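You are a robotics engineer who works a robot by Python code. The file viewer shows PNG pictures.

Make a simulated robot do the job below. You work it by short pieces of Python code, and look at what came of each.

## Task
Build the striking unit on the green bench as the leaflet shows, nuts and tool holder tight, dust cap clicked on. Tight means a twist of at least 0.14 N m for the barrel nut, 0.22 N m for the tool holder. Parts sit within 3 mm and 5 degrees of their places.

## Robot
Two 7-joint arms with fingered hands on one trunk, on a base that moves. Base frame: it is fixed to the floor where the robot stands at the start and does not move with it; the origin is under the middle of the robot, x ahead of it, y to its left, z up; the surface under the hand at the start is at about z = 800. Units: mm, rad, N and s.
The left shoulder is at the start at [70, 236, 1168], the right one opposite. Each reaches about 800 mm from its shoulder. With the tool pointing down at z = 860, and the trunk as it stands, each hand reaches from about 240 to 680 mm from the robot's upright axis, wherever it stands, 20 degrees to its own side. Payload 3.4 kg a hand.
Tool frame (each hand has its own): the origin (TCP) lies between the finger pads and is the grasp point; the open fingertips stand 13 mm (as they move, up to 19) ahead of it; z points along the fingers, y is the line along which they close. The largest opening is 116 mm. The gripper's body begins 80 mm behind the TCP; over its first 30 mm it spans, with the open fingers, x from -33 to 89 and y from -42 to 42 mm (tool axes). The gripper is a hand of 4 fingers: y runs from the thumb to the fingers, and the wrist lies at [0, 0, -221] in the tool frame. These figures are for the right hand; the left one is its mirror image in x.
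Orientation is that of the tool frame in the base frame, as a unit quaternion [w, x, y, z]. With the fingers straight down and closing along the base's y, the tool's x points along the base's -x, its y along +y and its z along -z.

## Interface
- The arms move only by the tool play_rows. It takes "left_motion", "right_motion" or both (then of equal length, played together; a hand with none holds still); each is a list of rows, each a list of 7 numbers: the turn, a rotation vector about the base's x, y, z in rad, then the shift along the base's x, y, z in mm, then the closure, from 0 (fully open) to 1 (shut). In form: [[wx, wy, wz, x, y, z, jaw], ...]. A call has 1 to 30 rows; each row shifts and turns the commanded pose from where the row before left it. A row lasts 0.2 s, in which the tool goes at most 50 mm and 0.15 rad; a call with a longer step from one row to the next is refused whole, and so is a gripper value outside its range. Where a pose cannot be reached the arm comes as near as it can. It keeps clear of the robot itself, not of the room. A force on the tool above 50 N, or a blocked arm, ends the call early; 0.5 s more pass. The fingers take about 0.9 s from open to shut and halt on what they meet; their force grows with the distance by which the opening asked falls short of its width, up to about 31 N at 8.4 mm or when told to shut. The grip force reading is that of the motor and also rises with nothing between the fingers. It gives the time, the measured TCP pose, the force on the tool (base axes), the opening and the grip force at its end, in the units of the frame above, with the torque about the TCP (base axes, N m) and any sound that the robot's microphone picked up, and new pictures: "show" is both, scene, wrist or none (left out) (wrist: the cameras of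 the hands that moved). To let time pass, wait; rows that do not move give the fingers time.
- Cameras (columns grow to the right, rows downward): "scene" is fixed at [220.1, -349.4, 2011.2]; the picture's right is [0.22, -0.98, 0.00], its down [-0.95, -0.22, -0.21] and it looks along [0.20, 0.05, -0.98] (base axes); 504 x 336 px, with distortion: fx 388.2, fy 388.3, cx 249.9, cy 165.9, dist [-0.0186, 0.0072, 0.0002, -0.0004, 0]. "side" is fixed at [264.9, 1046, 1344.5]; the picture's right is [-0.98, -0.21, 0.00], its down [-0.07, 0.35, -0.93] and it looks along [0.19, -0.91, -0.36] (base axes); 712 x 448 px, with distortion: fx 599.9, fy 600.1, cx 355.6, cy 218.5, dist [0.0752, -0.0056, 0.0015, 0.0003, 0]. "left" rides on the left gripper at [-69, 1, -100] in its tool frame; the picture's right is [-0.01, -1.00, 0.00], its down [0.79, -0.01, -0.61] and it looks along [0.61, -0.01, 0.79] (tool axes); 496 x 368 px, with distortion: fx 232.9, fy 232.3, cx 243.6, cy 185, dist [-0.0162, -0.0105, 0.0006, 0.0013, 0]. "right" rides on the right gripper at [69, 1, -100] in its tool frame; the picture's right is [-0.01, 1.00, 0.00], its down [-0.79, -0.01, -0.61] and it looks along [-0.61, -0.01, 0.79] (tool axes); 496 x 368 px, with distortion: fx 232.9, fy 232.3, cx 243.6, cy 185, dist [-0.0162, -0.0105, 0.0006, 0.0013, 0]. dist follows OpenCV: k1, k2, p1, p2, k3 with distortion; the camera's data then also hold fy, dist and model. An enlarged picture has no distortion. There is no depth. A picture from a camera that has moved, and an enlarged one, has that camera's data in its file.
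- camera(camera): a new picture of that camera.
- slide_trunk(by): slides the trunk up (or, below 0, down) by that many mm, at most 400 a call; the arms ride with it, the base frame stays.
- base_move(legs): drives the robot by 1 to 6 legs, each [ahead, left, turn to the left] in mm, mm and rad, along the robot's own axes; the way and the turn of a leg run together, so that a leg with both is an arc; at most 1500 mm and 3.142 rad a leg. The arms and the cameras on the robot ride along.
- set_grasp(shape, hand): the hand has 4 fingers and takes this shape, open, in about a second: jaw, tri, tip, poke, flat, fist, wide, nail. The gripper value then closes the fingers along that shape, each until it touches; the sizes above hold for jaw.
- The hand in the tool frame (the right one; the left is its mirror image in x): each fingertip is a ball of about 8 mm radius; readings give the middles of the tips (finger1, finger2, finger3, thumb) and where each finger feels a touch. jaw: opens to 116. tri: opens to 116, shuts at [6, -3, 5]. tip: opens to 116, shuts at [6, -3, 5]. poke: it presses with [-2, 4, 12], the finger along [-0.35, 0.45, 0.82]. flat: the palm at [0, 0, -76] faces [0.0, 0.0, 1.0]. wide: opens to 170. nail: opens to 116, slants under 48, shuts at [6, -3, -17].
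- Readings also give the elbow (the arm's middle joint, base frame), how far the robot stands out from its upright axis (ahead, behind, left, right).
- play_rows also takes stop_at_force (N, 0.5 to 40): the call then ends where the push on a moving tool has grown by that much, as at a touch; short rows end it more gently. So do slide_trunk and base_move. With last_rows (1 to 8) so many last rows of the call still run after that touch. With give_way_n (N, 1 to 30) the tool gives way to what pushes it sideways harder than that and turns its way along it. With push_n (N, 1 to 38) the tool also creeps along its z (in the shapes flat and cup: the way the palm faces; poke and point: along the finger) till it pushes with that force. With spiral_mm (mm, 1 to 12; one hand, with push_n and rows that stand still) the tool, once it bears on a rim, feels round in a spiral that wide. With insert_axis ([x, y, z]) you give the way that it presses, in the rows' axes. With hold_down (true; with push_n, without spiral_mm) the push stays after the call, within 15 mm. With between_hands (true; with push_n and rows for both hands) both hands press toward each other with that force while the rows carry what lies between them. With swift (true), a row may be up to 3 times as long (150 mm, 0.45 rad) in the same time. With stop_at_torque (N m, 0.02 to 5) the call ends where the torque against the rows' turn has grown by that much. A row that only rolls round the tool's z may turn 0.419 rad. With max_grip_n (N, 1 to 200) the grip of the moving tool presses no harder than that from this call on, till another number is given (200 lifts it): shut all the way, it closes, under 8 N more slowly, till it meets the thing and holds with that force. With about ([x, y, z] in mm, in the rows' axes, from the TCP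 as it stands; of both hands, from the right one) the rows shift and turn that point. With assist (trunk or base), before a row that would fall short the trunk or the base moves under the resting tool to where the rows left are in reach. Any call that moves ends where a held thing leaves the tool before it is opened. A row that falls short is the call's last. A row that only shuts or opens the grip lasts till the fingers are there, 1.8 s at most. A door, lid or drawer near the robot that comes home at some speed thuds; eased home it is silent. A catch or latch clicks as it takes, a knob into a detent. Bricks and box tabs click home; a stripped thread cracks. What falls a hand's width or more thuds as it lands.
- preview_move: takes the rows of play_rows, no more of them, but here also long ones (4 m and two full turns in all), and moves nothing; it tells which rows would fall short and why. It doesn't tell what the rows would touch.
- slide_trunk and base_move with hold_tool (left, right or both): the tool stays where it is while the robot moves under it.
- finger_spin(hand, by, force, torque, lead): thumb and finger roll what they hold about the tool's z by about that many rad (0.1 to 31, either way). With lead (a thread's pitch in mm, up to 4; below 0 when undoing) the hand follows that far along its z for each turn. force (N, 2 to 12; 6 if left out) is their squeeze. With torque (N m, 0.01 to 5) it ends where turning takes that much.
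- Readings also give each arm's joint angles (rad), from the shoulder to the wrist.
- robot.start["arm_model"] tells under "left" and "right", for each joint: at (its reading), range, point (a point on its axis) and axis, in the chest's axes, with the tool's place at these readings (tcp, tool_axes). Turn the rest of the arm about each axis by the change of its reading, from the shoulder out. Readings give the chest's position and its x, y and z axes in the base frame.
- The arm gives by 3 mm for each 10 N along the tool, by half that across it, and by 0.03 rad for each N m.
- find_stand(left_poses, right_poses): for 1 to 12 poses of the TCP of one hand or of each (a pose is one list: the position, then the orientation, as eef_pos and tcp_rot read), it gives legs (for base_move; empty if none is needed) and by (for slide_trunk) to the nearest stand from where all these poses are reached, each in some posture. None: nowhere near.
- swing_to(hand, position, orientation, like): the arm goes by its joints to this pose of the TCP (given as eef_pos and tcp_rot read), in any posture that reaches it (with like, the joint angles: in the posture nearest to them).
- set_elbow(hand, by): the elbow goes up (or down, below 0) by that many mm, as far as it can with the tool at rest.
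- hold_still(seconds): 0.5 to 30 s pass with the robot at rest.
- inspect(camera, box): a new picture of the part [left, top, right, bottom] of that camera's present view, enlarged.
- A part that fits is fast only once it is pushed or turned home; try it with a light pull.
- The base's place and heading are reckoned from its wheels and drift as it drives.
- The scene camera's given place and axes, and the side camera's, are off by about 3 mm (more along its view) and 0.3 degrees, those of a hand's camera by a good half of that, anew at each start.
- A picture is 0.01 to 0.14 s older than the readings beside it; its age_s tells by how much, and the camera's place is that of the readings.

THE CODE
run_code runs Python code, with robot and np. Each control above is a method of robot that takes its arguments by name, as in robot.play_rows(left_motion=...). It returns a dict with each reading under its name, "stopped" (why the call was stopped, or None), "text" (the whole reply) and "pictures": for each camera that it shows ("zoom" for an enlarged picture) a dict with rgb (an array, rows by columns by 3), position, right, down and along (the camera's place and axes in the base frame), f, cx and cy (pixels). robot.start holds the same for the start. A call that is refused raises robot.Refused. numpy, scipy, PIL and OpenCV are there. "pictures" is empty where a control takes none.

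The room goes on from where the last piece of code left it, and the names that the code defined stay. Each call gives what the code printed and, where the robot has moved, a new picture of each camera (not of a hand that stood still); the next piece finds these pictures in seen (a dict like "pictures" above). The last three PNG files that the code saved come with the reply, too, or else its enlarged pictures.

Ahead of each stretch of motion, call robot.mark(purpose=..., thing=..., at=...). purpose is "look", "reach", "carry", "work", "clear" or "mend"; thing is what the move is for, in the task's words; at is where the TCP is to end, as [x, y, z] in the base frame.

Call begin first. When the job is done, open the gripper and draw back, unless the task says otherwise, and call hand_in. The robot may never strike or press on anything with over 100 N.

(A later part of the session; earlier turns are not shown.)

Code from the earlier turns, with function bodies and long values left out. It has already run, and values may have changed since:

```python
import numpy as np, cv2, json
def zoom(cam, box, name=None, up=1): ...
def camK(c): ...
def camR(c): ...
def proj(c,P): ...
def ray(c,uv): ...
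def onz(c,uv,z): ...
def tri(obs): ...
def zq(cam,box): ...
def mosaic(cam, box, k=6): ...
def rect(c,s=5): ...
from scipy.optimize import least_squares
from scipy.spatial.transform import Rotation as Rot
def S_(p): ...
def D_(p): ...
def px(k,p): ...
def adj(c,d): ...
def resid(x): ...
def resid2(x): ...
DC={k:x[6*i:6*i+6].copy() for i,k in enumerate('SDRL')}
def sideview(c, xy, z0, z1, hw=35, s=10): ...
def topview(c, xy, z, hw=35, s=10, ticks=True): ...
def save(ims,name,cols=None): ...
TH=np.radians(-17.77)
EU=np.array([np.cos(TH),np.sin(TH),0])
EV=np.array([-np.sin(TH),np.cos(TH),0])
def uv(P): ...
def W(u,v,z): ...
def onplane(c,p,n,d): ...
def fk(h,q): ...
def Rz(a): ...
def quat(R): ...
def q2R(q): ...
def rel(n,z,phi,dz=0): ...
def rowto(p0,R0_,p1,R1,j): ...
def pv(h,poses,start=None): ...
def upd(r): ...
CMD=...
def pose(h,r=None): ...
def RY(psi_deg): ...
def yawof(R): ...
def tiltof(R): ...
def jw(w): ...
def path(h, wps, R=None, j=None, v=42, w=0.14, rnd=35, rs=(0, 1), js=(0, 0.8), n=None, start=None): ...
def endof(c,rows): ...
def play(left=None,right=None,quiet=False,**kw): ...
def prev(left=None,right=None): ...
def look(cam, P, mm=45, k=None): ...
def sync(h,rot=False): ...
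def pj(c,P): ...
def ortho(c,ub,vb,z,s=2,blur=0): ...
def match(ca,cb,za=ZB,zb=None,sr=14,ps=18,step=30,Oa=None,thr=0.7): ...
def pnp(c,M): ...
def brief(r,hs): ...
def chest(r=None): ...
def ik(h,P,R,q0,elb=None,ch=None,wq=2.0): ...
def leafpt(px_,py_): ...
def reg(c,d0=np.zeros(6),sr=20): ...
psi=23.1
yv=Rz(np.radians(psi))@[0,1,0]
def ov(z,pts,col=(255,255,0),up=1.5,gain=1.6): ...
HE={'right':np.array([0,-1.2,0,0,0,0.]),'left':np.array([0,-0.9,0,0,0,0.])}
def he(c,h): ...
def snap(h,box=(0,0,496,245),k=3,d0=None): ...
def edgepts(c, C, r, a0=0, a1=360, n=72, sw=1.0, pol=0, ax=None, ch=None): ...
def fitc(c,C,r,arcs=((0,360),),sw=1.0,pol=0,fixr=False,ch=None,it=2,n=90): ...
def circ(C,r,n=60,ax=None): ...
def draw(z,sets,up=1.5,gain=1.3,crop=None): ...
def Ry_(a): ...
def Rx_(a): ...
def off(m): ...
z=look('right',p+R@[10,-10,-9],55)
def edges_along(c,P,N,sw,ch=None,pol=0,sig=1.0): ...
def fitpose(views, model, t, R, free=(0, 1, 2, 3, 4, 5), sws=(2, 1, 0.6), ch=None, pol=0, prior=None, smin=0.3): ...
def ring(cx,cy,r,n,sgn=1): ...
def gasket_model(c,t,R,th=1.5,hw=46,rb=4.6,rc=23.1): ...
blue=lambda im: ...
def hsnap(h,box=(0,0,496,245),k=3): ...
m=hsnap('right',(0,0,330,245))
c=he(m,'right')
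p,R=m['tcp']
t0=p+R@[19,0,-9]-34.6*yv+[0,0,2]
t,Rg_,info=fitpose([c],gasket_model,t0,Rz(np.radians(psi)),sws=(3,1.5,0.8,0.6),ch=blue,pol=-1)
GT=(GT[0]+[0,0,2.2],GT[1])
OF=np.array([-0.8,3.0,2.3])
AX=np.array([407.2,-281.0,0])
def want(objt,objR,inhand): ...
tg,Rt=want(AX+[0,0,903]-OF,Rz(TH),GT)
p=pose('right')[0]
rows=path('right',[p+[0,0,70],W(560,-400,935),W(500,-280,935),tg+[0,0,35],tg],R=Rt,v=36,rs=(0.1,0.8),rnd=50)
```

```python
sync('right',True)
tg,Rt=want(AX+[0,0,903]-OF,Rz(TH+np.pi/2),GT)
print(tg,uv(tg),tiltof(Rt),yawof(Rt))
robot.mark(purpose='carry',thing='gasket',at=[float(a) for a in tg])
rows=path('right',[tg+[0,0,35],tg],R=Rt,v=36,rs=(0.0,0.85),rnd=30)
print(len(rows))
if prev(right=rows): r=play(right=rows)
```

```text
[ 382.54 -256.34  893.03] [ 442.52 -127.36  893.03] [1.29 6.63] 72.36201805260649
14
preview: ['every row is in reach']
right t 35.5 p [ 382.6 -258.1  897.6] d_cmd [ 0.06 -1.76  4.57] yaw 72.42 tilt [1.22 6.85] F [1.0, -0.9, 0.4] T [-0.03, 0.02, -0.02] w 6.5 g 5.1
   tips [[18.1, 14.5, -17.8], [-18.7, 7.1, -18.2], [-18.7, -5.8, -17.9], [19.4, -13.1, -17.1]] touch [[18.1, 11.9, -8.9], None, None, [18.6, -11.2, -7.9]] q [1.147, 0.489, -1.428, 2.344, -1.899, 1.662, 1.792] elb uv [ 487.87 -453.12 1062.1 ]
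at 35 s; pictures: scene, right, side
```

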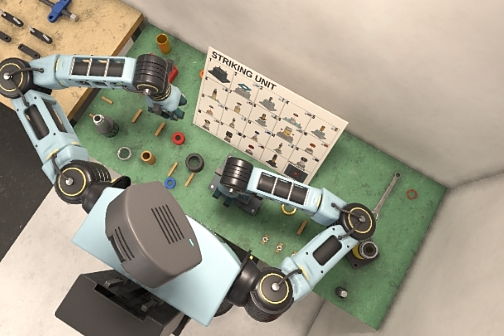

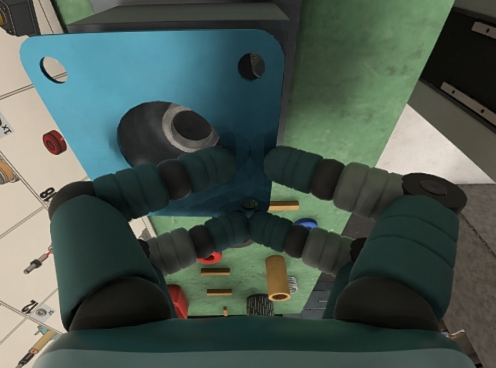

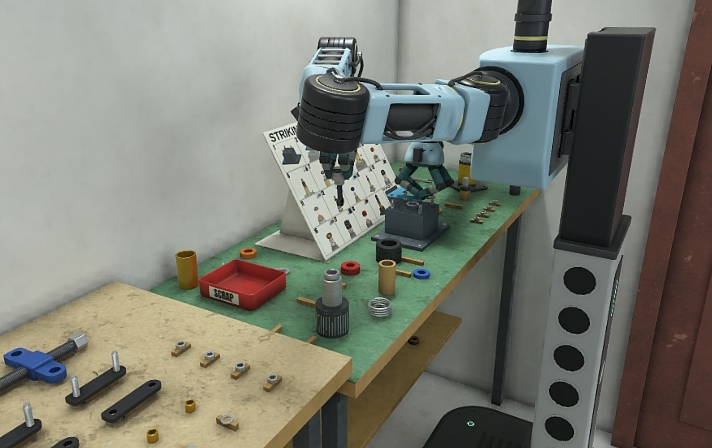

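```python
ml=snap('left');dl=ml['d']
mr=snap('right',(0,0,496,300))
def wlook(h,P,mm,d,k=None):
    z=look(h,np.array(P)-(OF if h in('left','right') else 0),mm,k);return adj(z,d)
zl=wlook('left',AX+[0,0,895],75,dl);zs=wlook('side',AX+[0,0,895],60,DC['D'])
cr=adj(mr,mr['d'])
STUD=[AX+Rz(TH)@[35*a,35*b,0] for a,b in((1,1),(1,-1),(-1,1),(-1,-1))]
p,R=pose('right')
t0=p+R@GT[0]+off(mr)
t,Rg_,info=fitpose([cr],gasket_model,t0,R@GT[1],sws=(2,1,0.6),ch=blue,pol=-1)
print(info,'world',t,'rel axis',t-AX,'tilt',tiltof(Rg_),'yaw',np.degrees(np.arctan2(Rg_[1,0],Rg_[0,0])-TH-np.pi/2),off(mr))
def sets(c): return [gasket_model(c,t,Rg_)[0]@Rg_.T+t,np.vstack([circ(s+[0,0,891.5],3,12) for s in STUD]+[circ(AX+[0,0,878.4],11),circ(AX+[0,0,878.4],14.5)])]
save([draw(zl,sets(zl),up=2),draw(zs,sets(zs),up=1.6)],'a.png');save(draw(cr,sets(cr),up=1),'b.png')
```

```text
reg 182 dp [-2.29  2.35 -0.27] dr [0.04 0.19 0.21] res 0.10 sd [0.05 0.04 0.03]
reg 122 dp [3.12 1.01 1.28] dr [0.05 0.11 0.12] res 0.07 sd [0.03 0.01 0.03]
{'n': 90, 'med': 0.77, 'inl': 0.59} world [ 410.66 -286.28  906.92] rel axis [  3.46  -5.28 906.92] tilt [-0.56 -0.83] yaw -0.10952320591541029 [1.93 1.11 3.48]
at 35 s; pictures: b.png
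```

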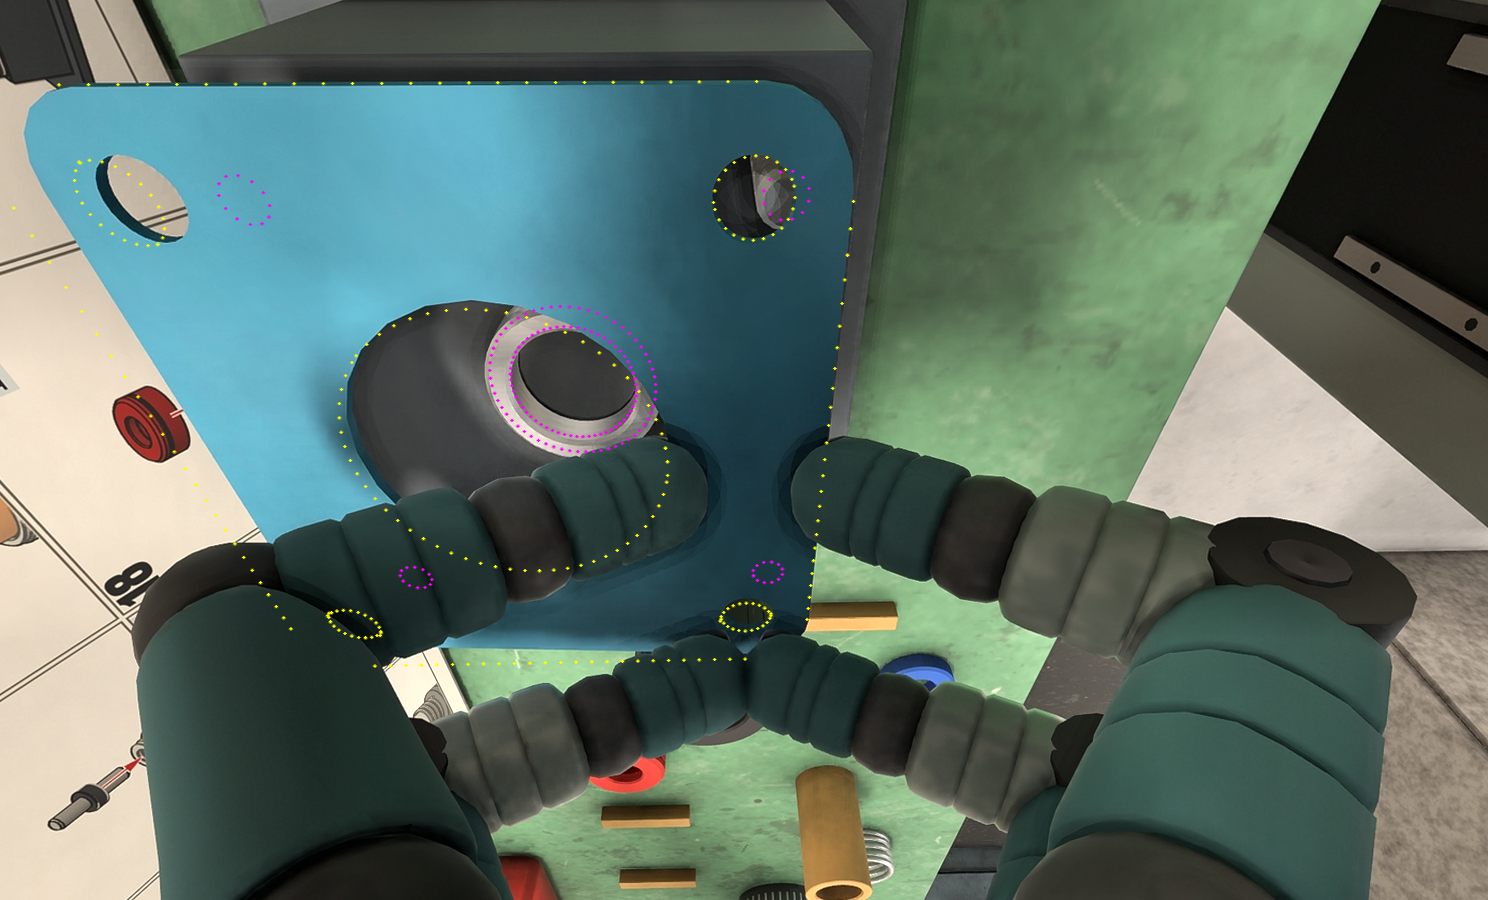

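```python
blue2=lambda im:100*np.log((im[...,2]+6)/(im[...,0]+6))
t,Rg_,info=fitpose([cr],gasket_model,t0+[0,0,-1.2],Rot.from_rotvec(np.radians(2)*EV).as_matrix()@R@GT[1],sws=(3,2,1,0.6,0.5),ch=blue2,pol=-1,smin=0.2)
print(info,'world',t,'rel axis uv',uv(t-AX),'tilt uv',uv(np.r_[tiltof(Rg_),0]),'yaw',np.degrees(np.arctan2(Rg_[1,0],Rg_[0,0])-TH-np.pi/2),off(mr))
save([draw(zl,sets(zl),up=1.9),draw(zs,sets(zs),up=1.35)],'a.png');save(draw(cr,sets(cr),up=1)[:700,:1000],'b.png')
```

```text
{'n': 182, 'med': 0.48, 'inl': 0.76} world [ 410.48 -285.84  903.97] rel axis uv [  4.6   -3.61 903.97] tilt uv [ 2.68 -0.44  0.  ] yaw 0.3850224396848148 [1.93 1.11 3.48]
at 35 s; pictures: a.png, b.png
```

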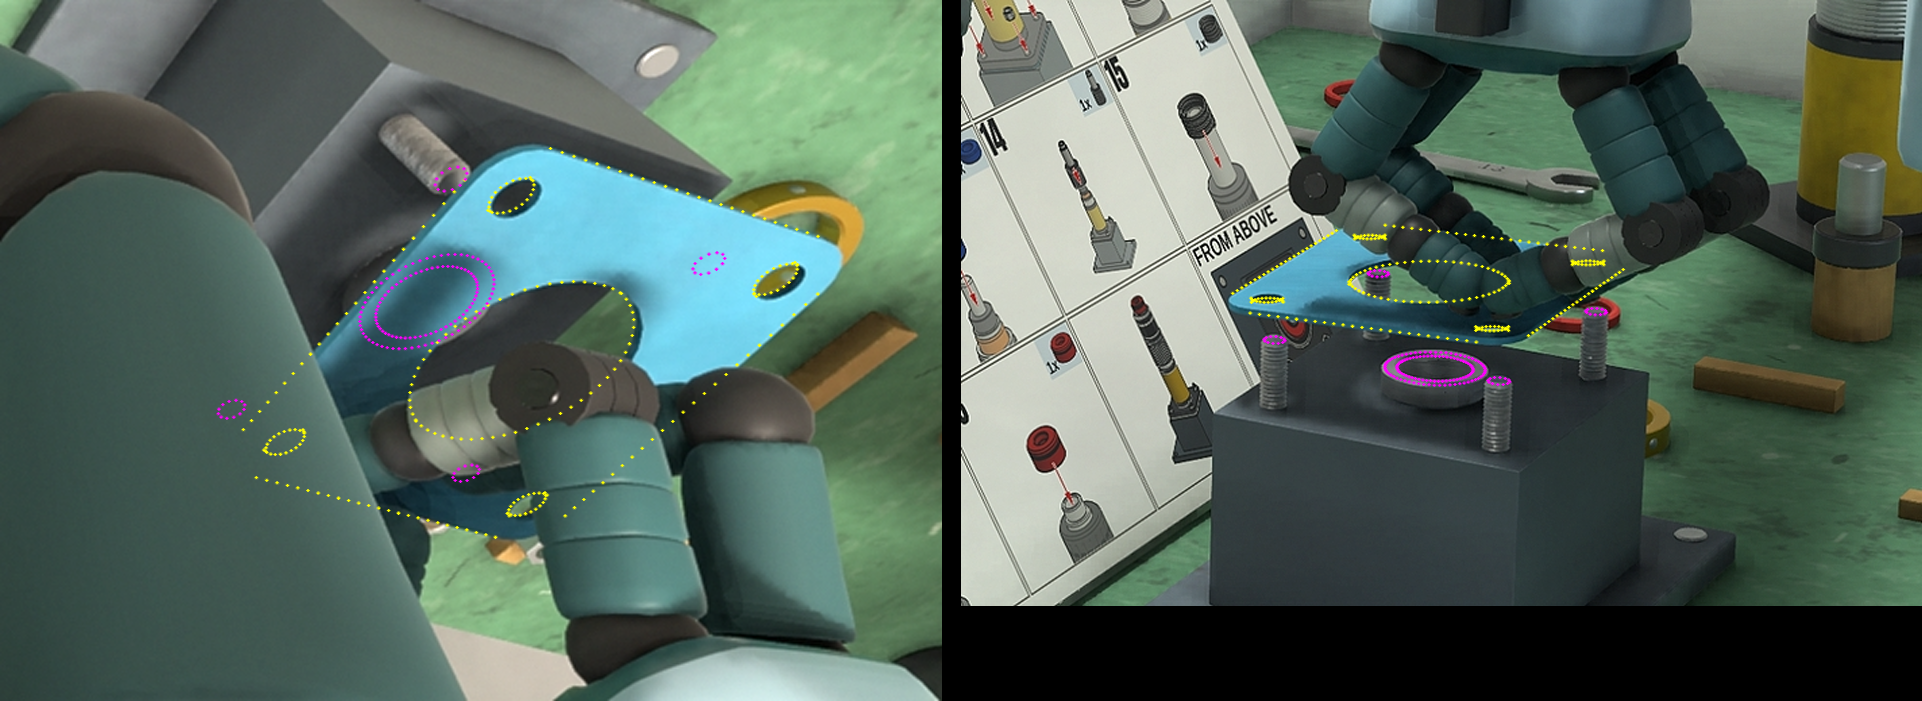

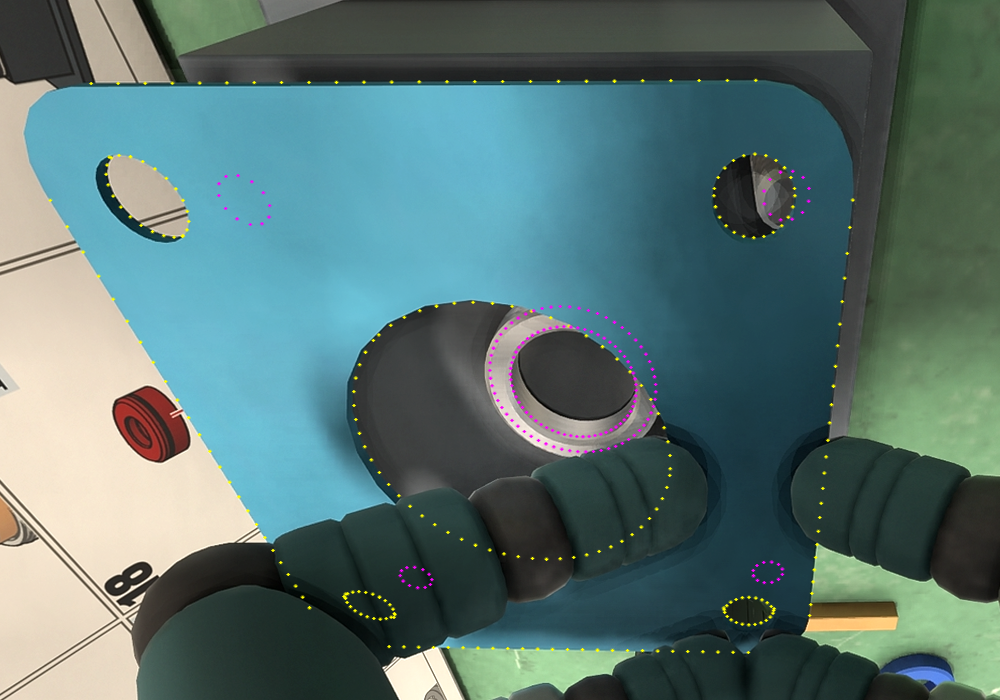

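```python
t,Rg_,info=fitpose([cr,zl],gasket_model,t,Rg_,sws=(1.2,0.8,0.6),ch=blue2,pol=-1,smin=0.2)
def grep(t,Rg_):
    yw=np.degrees(np.arctan2(Rg_[1,0],Rg_[0,0])-TH-np.pi/2)
    print(info,'rel axis uv',uv(t-AX),'tilt uv',uv(np.r_[tiltof(Rg_),0]),'yaw',yw);return yw
yw=grep(t,Rg_)
def nudge(h,d,rot=(0,0,0),about=None,n=2,j=None,quiet=False,**kw):
    d=np.array(d,float);rot=np.radians(np.array(rot,float));j=CMD[h]['j'] if j is None else j
    if about is not None:
        a=np.array(about);d=d+a-Rot.from_rotvec(rot).as_matrix()@a
    p0=pose(h)[0]
    r=play(**{h:[[float(a) for a in np.r_[rot/n,d/n,j]]]*n},quiet=True,**kw)
    if not quiet: brief(r,[h]);print('   moved uv',uv(pose(h)[0]-p0),'asked',uv(d))
    return r
d=AX-t;d[2]=-6.5
r=nudge('right',d,rot=[0,0,-yw],about=R@GT[0],n=3)
def gmeas():
    global t,Rg_,info,cr,zl,zs,mr
    mr=snap('right',(0,0,496,245),d0=mr['d']);cr=adj(mr,mr['d']);zl=wlook('left',AX+[0,0,895],75,dl);zs=wlook('side',AX+[0,0,895],60,DC['D'])
    p,R=pose('right');t,Rg_,info=fitpose([cr],gasket_model,p+R@GT[0]+off(mr),R@GT[1],sws=(2,1,0.6),ch=blue2,pol=-1,smin=0.2);grep(t,Rg_)
    t,Rg_,info=fitpose([cr,zl],gasket_model,t,Rg_,sws=(1.2,0.8,0.6),ch=blue2,pol=-1,smin=0.2);return grep(t,Rg_)
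p,R=mr['tcp'];GT=(R.T@(t-off(mr)-p),R.T@Rg_)
yw=gmeas()
save([draw(zl,sets(zl),up=1.9),draw(zs,sets(zs),up=1.35)],'a.png');save(draw(cr,sets(cr),up=1)[:700,:1000],'b.png')
```

```text
{'n': 313, 'med': 0.62, 'inl': 0.78} rel axis uv [  4.6   -3.67 904.05] tilt uv [ 2.78 -0.43  0.  ] yaw 0.40980161014167105
right t 36.7 p [ 381.4 -251.7  891.5] d_cmd [ 1.92 -0.45  4.97] yaw 71.94 tilt [1.13 6.62] F [0.4, -0.6, 0.5] T [0.05, -0.01, -0.04] w 6.4 g 5.1
   tips [[18.8, 14.2, -17.1], [-18.7, 7.1, -18.2], [-18.7, -5.8, -17.9], [19.4, -13.1, -17.1]] touch [[18.9, 12.3, -8.0], None, None, [19.6, -9.8, -9.3]] q [1.136, 0.466, -1.447, 2.335, -1.923, 1.658, 1.817] elb uv [ 487.29 -446.06 1059.7 ]
   moved uv [-3.1   5.73 -6.1 ] asked [-4.47  3.91 -6.5 ]
reg 45 dp [3.69 0.87 0.  ] dr [-0.03  0.12  0.01] res 0.10 sd [0.11 0.05 0.09]
{'n': 184, 'med': 0.47, 'inl': 0.79} rel axis uv [  0.41   1.34 898.05] tilt uv [ 2.33 -0.47  0.  ] yaw -0.1680890766820823
{'n': 295, 'med': 0.55, 'inl': 0.79} rel axis uv [  0.41   1.31 898.09] tilt uv [ 2.37 -0.4   0.  ] yaw -0.190052260148715
at 37 s; pictures: scene, right, side, a.png, b.png
```

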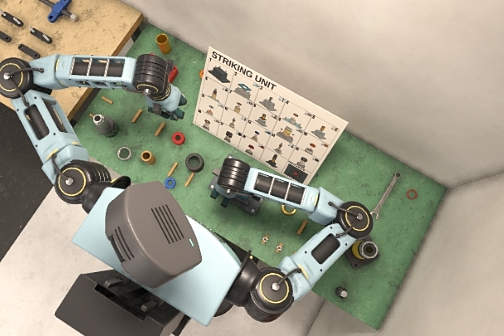

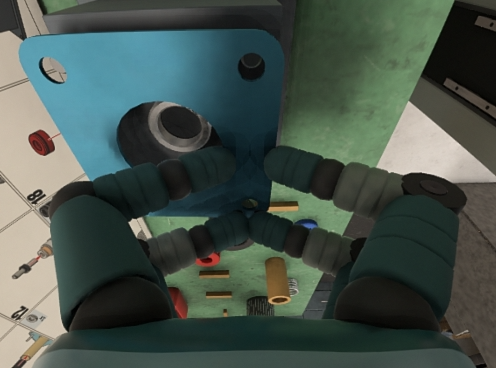

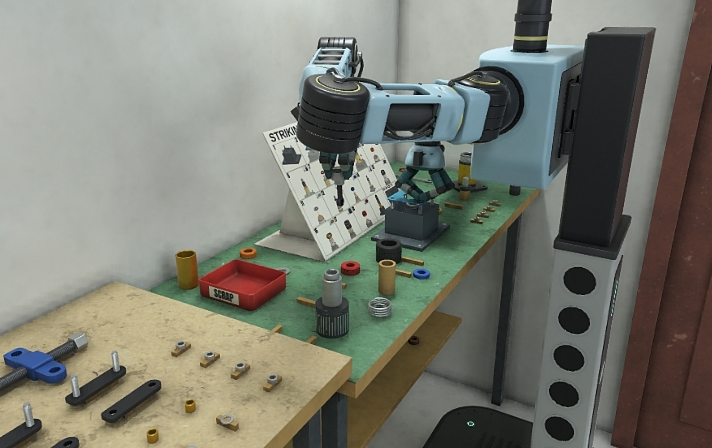

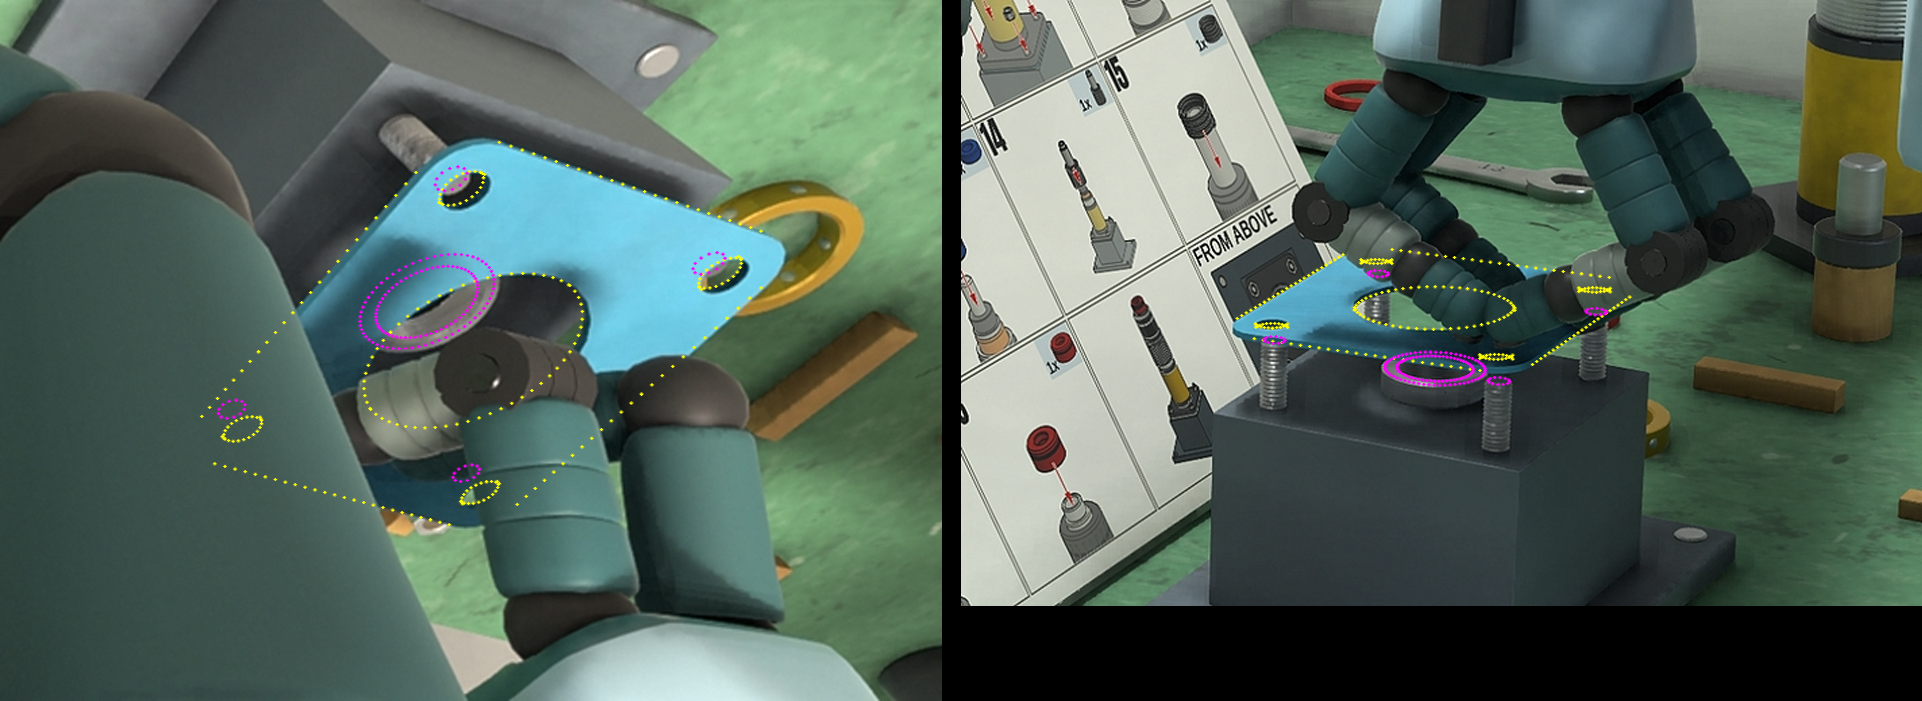

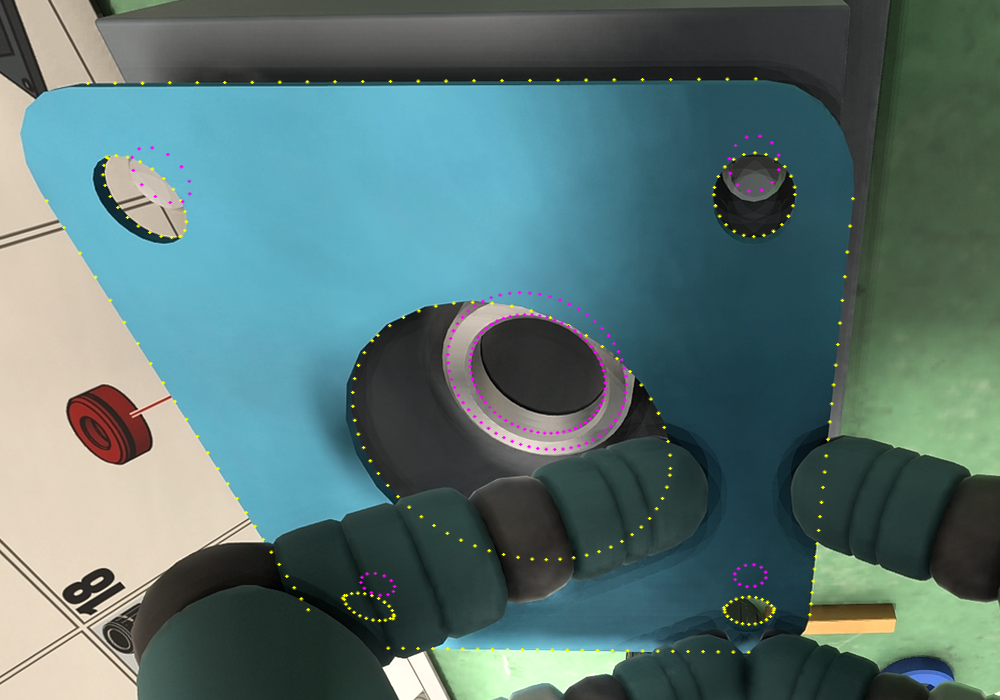

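```python
d=AX-t;d[2]=-3.0
p,R=mr['tcp'];GT=(R.T@(t-off(mr)-p),R.T@Rg_)
r=nudge('right',d,rot=[0,0,-yw*0.7],about=R@GT[0],n=2)
yw=gmeas()
save([draw(zl,sets(zl),up=1.9)[80:380,350:850],draw(cr,sets(cr),up=1)[50:350,:1000]],'b.png',1)
```

```text
right t 37.5 p [ 378.9 -253.4  886.7] d_cmd [ 0.28 -0.97  3.17] yaw 71.94 tilt [1.13 6.62] F [-0.1, 0.0, 0.2] T [0.0, 0.0, 0.0] w 6.0 g 4.6
   tips [[18.8, 14.2, -17.1], [-18.7, 7.1, -18.2], [-18.7, -5.8, -17.9], [19.4, -13.1, -17.1]] touch [[18.7, 11.9, -8.3], None, None, [18.6, -9.7, -8.8]] q [1.131, 0.475, -1.454, 2.339, -1.932, 1.653, 1.813] elb uv [ 483.83 -449.69 1057.1 ]
   moved uv [-1.86 -2.38 -4.8 ] asked [-0.46 -1.39 -3.  ]
reg 47 dp [3.26 0.3  0.72] dr [0.1  0.23 0.09] res 0.17 sd [0.12 0.08 0.12]
{'n': 184, 'med': 0.42, 'inl': 0.79} rel axis uv [ -0.05  -0.5  895.84] tilt uv [ 0.69 -0.51  0.  ] yaw -0.30914964861645744
{'n': 291, 'med': 0.55, 'inl': 0.79} rel axis uv [ -0.08  -0.54 895.9 ] tilt uv [ 0.7  -0.46  0.  ] yaw -0.33138522620806954
at 38 s; pictures: scene, side, b.png
```

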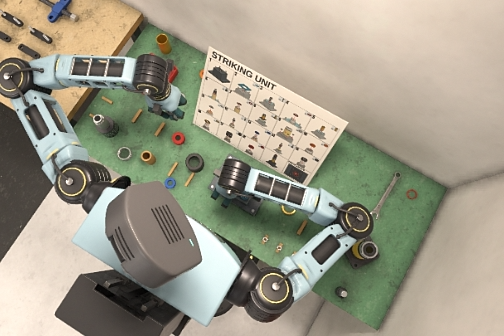

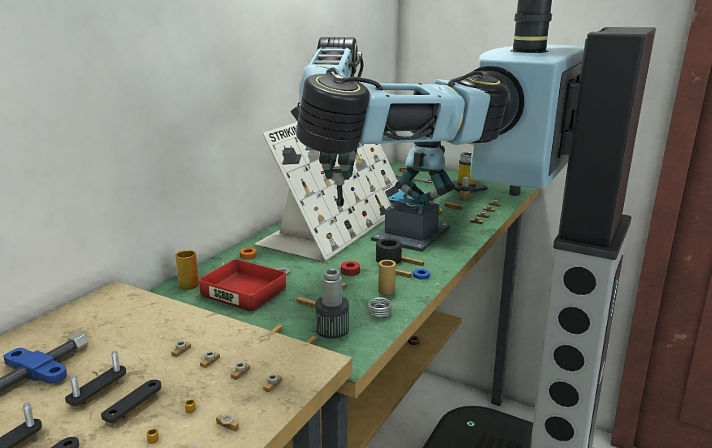

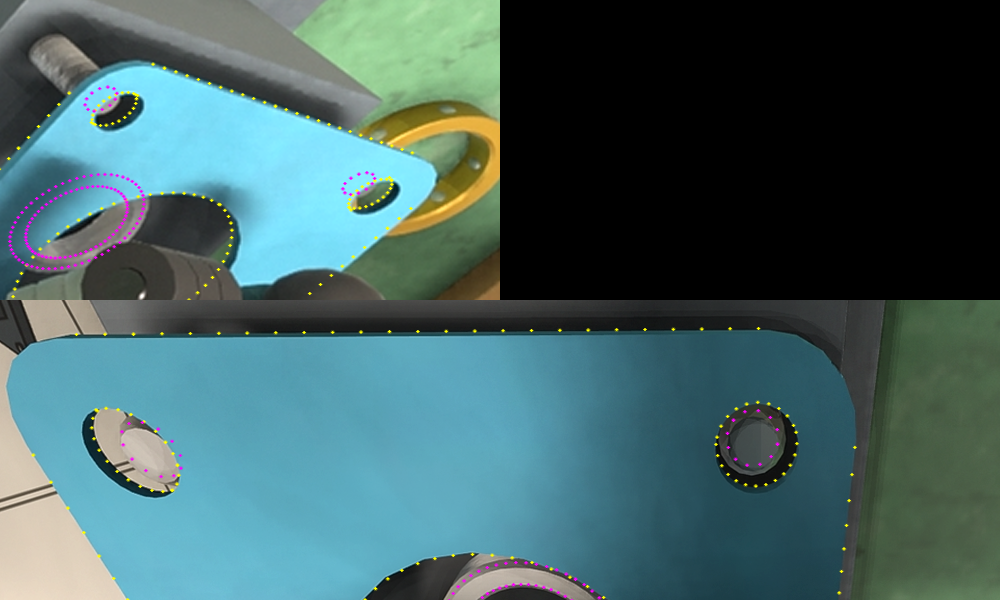

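```python
d=0.1*EU+0.6*EV;d[2]=-7.0
p,R=mr['tcp'];GT=(R.T@(t-off(mr)-p),R.T@Rg_)
r=play(right=[[0,0,0.004,float(d[0]),float(d[1]),-1,1.0],[0,0,0,0,0,-2,1.0],[0,0,0,0,0,-2,1.0],[0,0,0,0,0,-2,1.0]])
yw=gmeas()
save([draw(zl,sets(zl),up=1.9)[80:380,350:850],draw(zs,[],up=1.35)[200:500,200:700],draw(cr,sets(cr),up=1)[50:350,:500],draw(cr,sets(cr),up=1)[50:350,500:1000]],'b.png',2)
```

```text
right t 38.8 p [ 379.4 -252.7  880.7] d_cmd [ 0.5  -0.81  4.17] yaw 72.41 tilt [0.97 6.81] F [0.0, -0.9, -0.3] T [0.04, -0.01, -0.02] w 6.0 g 5.4
   tips [[18.8, 14.2, -17.1], [-18.7, 7.1, -18.2], [-18.7, -5.8, -17.9], [19.4, -13.1, -17.1]] touch [[19.5, 12.4, -7.8], None, None, [19.4, -9.7, -8.7]] q [1.122, 0.476, -1.47, 2.328, -1.95, 1.639, 1.796] elb uv [ 484.74 -450.56 1055.  ]
reg 44 dp [2.48 0.66 1.58] dr [0.08 0.08 0.08] res 0.08 sd [0.08 0.04 0.07]
{'n': 168, 'med': 0.63, 'inl': 0.65} rel axis uv [  0.42   0.19 889.26] tilt uv [ 0.79 -0.41  0.  ] yaw 0.12130680777052713
{'n': 259, 'med': 0.61, 'inl': 0.66} rel axis uv [  0.4    0.18 889.25] tilt uv [ 0.7  -0.44  0.  ] yaw 0.07248071285235745
at 39 s; pictures: scene, right, side, b.png
```

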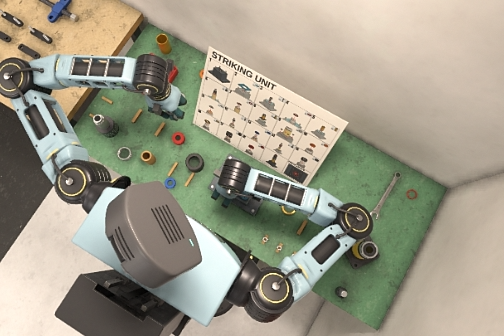

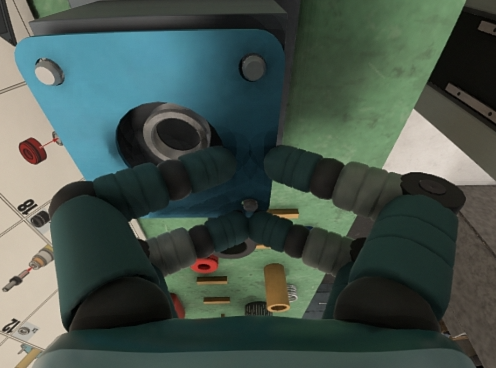

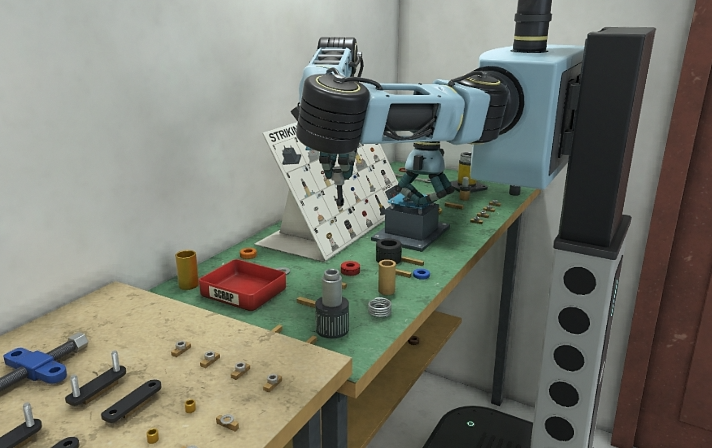

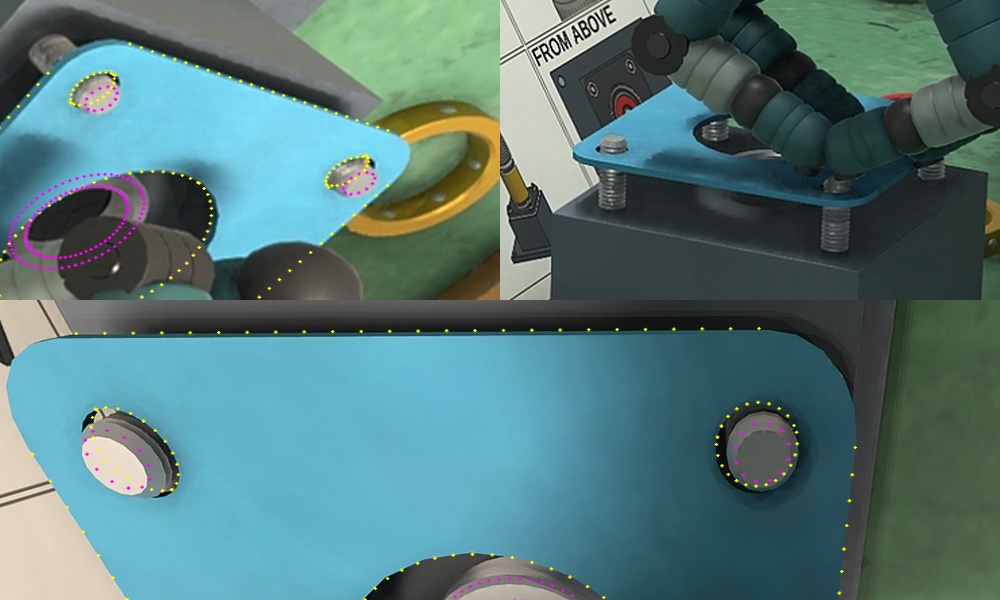

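```python
r=play(right=[[0,0,0,0,0,-2,1.0],[0,0,0,0,0,-2,1.0]],stop_at_force=2.5)
robot.mark(purpose='clear',thing='gasket',at=[float(a) for a in pose('right')[0]+[0,0,60]])
r=play(right=[[0,0,0,0,0,0,jw(26)]])
zl=wlook('left',AX+[0,0,880],75,dl);zs=wlook('side',AX+[0,0,885],60,DC['D'])
save([draw(zl,[],up=1.3),draw(zs,[],up=1.2)],'a.png')
```

```text
STOPPED stopped in row 2 (right hand): the force on the tool changed by as much as was asked; the commanded pose now lies on the row's line, as far along as the tool got
stopped in row 2 (right hand): the force on the tool changed by as much as was asked; the commanded pose now lies on the row's line, as far along as the tool got
right t 40.1 p [ 381.2 -253.2  880.5] d_cmd [ 2.3  -1.31  7.97] yaw 72.41 tilt [0.97 6.81] F [0.0, 0.7, 0.7] T [0.01, -0.03, 0.01] w 6.0 g 4.5
   tips [[18.8, 14.2, -17.1], [-19.3, 6.9, -19.1], [-18.7, -5.8, -17.9], [19.4, -13.1, -17.1]] touch [[19.1, 11.8, -8.3], None, None, [18.6, -9.7, -8.5]] q [1.119, 0.475, -1.473, 2.327, -1.957, 1.637, 1.796] elb uv [ 485.88 -449.87 1052.  ]
left_mean force: [-0.05, 0.12, -0.98]
right_mean force: [0.15, -0.23, 0.53]
right t 41.2 p [ 381.1 -253.1  880. ] d_cmd [ 2.2  -1.21  7.47] yaw 72.41 tilt [0.97 6.81] F [0.5, -0.2, -0.3] T [-0.01, 0.02, 0.0] w 25.3 g 0.1
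   tips [[18.9, 21.1, -17.6], [-19.1, 20.5, -18.1], [-19.3, -20.8, -17.4], [19.2, -21.1, -16.9]] touch None q [1.119, 0.475, -1.475, 2.325, -1.958, 1.635, 1.794] elb uv [ 485.88 -449.87 1052.  ]
at 41 s; pictures: scene, right, side, a.png
```

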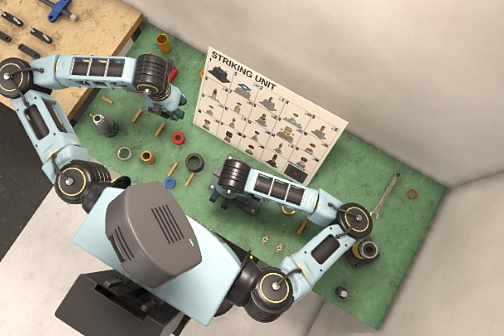

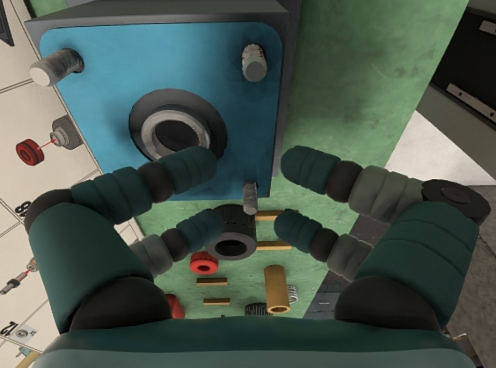

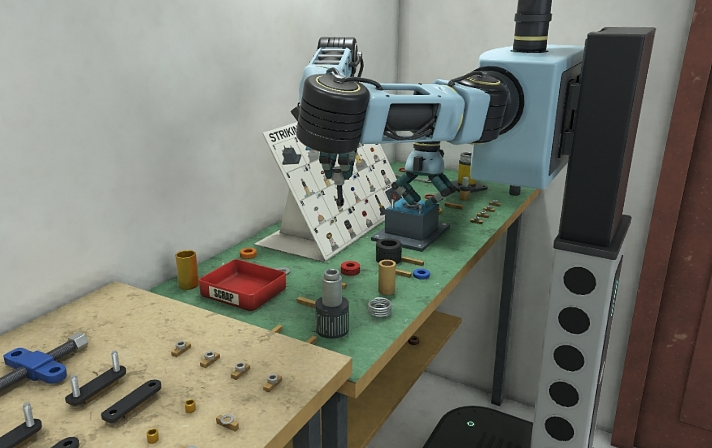

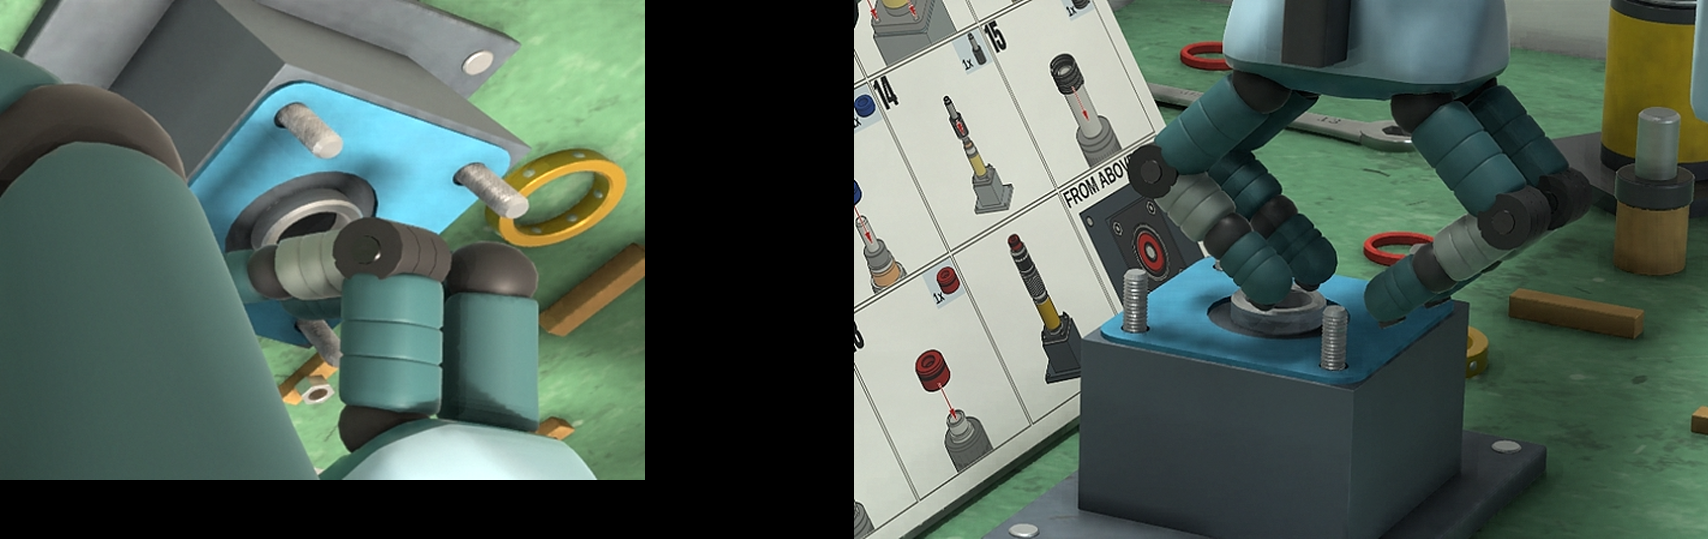

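```python
mr=snap('right',(0,0,496,245),d0=mr['d']);cr=adj(mr,mr['d'])
print('collar in',fitc(cr,AX+[0,0,878.4],12,arcs=((60,150),),sw=0.8))
for s in STUD[1:2]+STUD[3:]: print('stud',uv(fitc(cr,s+[0,0,891.5],3.0,sw=0.6)[0]-s))
VB0=[cr]
save(draw(cr,[np.vstack([circ(s+[0,0,891.5],3,16) for s in STUD]+[circ(AX+[0,0,878.4],12),circ(AX+[0,0,878.4],14.5),circ(AX+[0,0,873.5],23.1)])],up=1.3)[100:850,50:1200],'a.png')
def idle(h,n): return [[0,0,0,0,0,0,CMD[h]['j']]]*n
sync('right');sync('left')
p=pose('right')[0]
robot.mark(purpose='carry',thing='piston',at=[float(a) for a in AX+[0,0,962]-OF])
rr=path('right',[p+[0,0,70],W(538,-397,960)],R=RY(72.2),j=jw(42),v=42,js=(0.3,0.9))
tl=AX+[0,0,963]-np.array([-2,3.2,2])
rl=idle('left',4)+path('left',[tl+[0,0,40],tl],R=RY(0),v=38)
print(len(rr),len(rl))
rr+=[[0,0,0,0,0,0,rr[-1][6]]]*(len(rl)-len(rr))
if prev(left=rl,right=rr): r=play(left=rl,right=rr)
```

```text
reg 47 dp [2.64 0.04 0.26] dr [0.01 0.07 0.07] res 0.11 sd [0.07 0.05 0.06]
collar in (array([ 406.31, -278.39,  878.4 ]), np.float64(9.456576134271533), 0.14286964297530158)
stud [  0.8    0.71 891.5 ]
stud [ -0.22   0.92 891.5 ]
10 13
preview: ['every row is in reach']
left t 45.2 p [ 406.5 -286.4  958.8] d_cmd [-2.7 -2.2 -2.2] yaw -0.00 tilt [-0.11  0.  ] F [0.4, 0.2, -0.3] T [-0.01, -0.01, -0.01] w 4.2 g 21.8
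   tips [[-19.0, 3.6, 5.2], [19.3, 5.9, 2.1], [18.9, -9.7, 1.5], [-20.0, -5.8, 3.8]] touch [[-15.9, 0.6, 4.1], [14.0, 2.8, 1.5], [13.8, -8.0, 3.3], None] q [1.677, 0.22, -1.593, 2.051, -1.482, 1.522, 0.565] elb uv [ 519.95  156.14 1193.7 ]
right t 45.2 p [ 391.7 -543.1  956.9] d_cmd [ 0.53 -0.85 -3.1 ] yaw 72.27 tilt [0.12 0.23] F [-1.5, -0.4, 0.0] T [-0.01, 0.02, -0.02] w 42.2 g 0.1
   tips [[18.0, 27.3, -14.8], [-18.9, 27.0, -14.7], [-19.6, -26.8, -14.0], [18.9, -27.2, -15.0]] touch None q [1.211, 1.396, -1.14, 2.304, -1.562, 1.662, 0.897] elb uv [ 324.39 -615.04 1149.7 ]
at 45 s; pictures: scene, right, left, side, a.png
```

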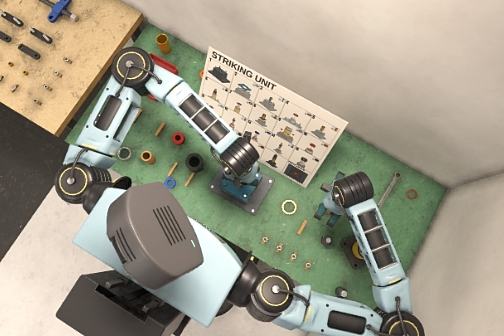

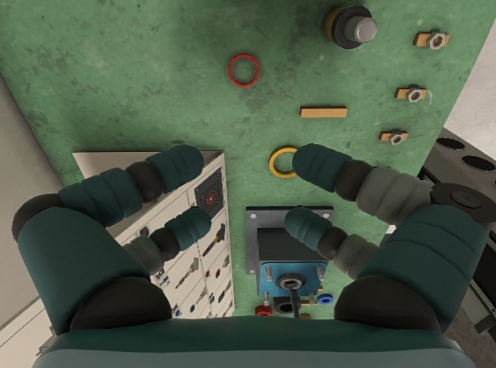

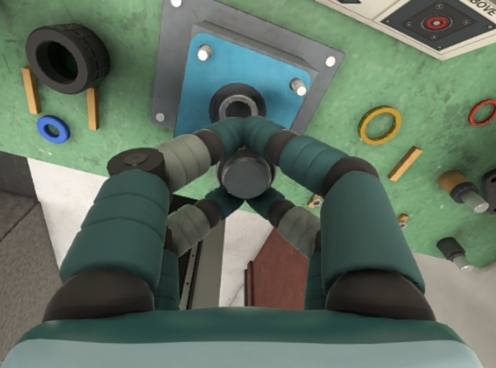

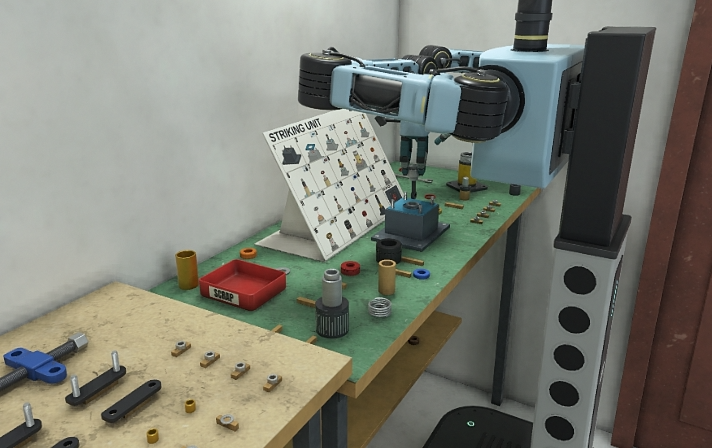

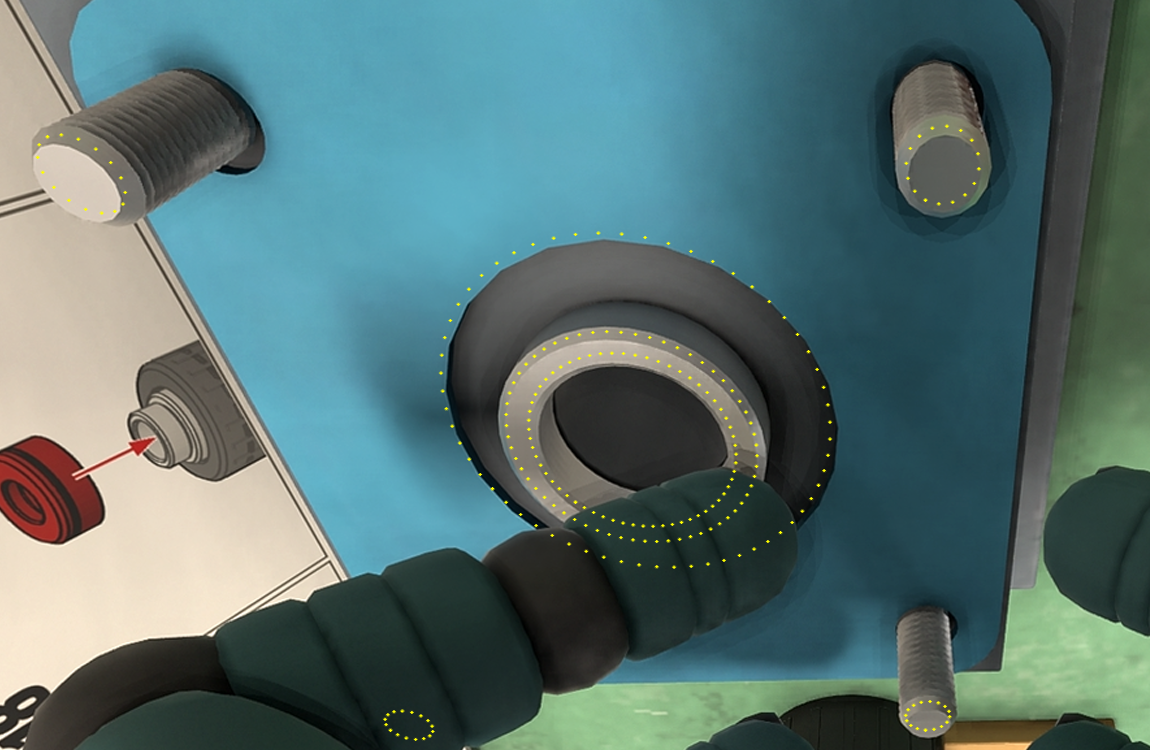

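```python
ml=snap('left',(0,0,496,245),d0=dl);dl=ml['d'];mr=snap('right',(0,0,496,245),d0=mr['d']);dr=mr['d']
print(off(ml),off(mr))
zl=wlook('left',AX+[0,0,885],50,dl);zr=wlook('right',AX+[0,0,890],40,dr);zs=wlook('side',AX+[0,0,920],55,DC['D'])
def base_model(c,t,R):
    L=[ring(0,0,11.0,40,-1)]+[ring(35*a,35*b,2.8,16,1) for a in(1,-1) for b in(1,-1)]
    P,N,T=[np.vstack([l[i] for l in L]) for i in range(3)]
    P[40:,2]+=13
    return P,N,T
tb,Rb,info=fitpose([VB0[0],adj(ml,dl),zl,zr],base_model,AX+[0,0.5,878.4],Rz(TH),free=(0,1,2,5),sws=(1.0,0.6,0.5),pol=0)
print(tb,uv(tb-AX),np.degrees(np.arctan2(Rb[1,0],Rb[0,0])-TH),info)
bs=[base_model(None,tb,Rb)[0]@Rb.T+tb]
save([draw(zl,bs,up=1.9),draw(zr,bs,up=1.9)],'a.png')
save(sideview(zs,AX[:2],865,985,35,8),'b.png')
```

```text
reg 104 dp [-0.54  1.98 -1.01] dr [-0.02  0.13  0.24] res 0.09 sd [0.04 0.03 0.03]
reg 164 dp [3.59 0.95 1.49] dr [-0.   0.1  0.1] res 0.11 sd [0.03 0.04 0.02]
[-0.53  2.88  0.99] [2.44 1.31 3.69]
[ 407.12 -280.67  879.36] [ -0.17   0.29 879.36] 0.13477927495361083 {'n': 221, 'med': 0.73, 'inl': 0.62}
at 45 s; pictures: a.png, b.png
```

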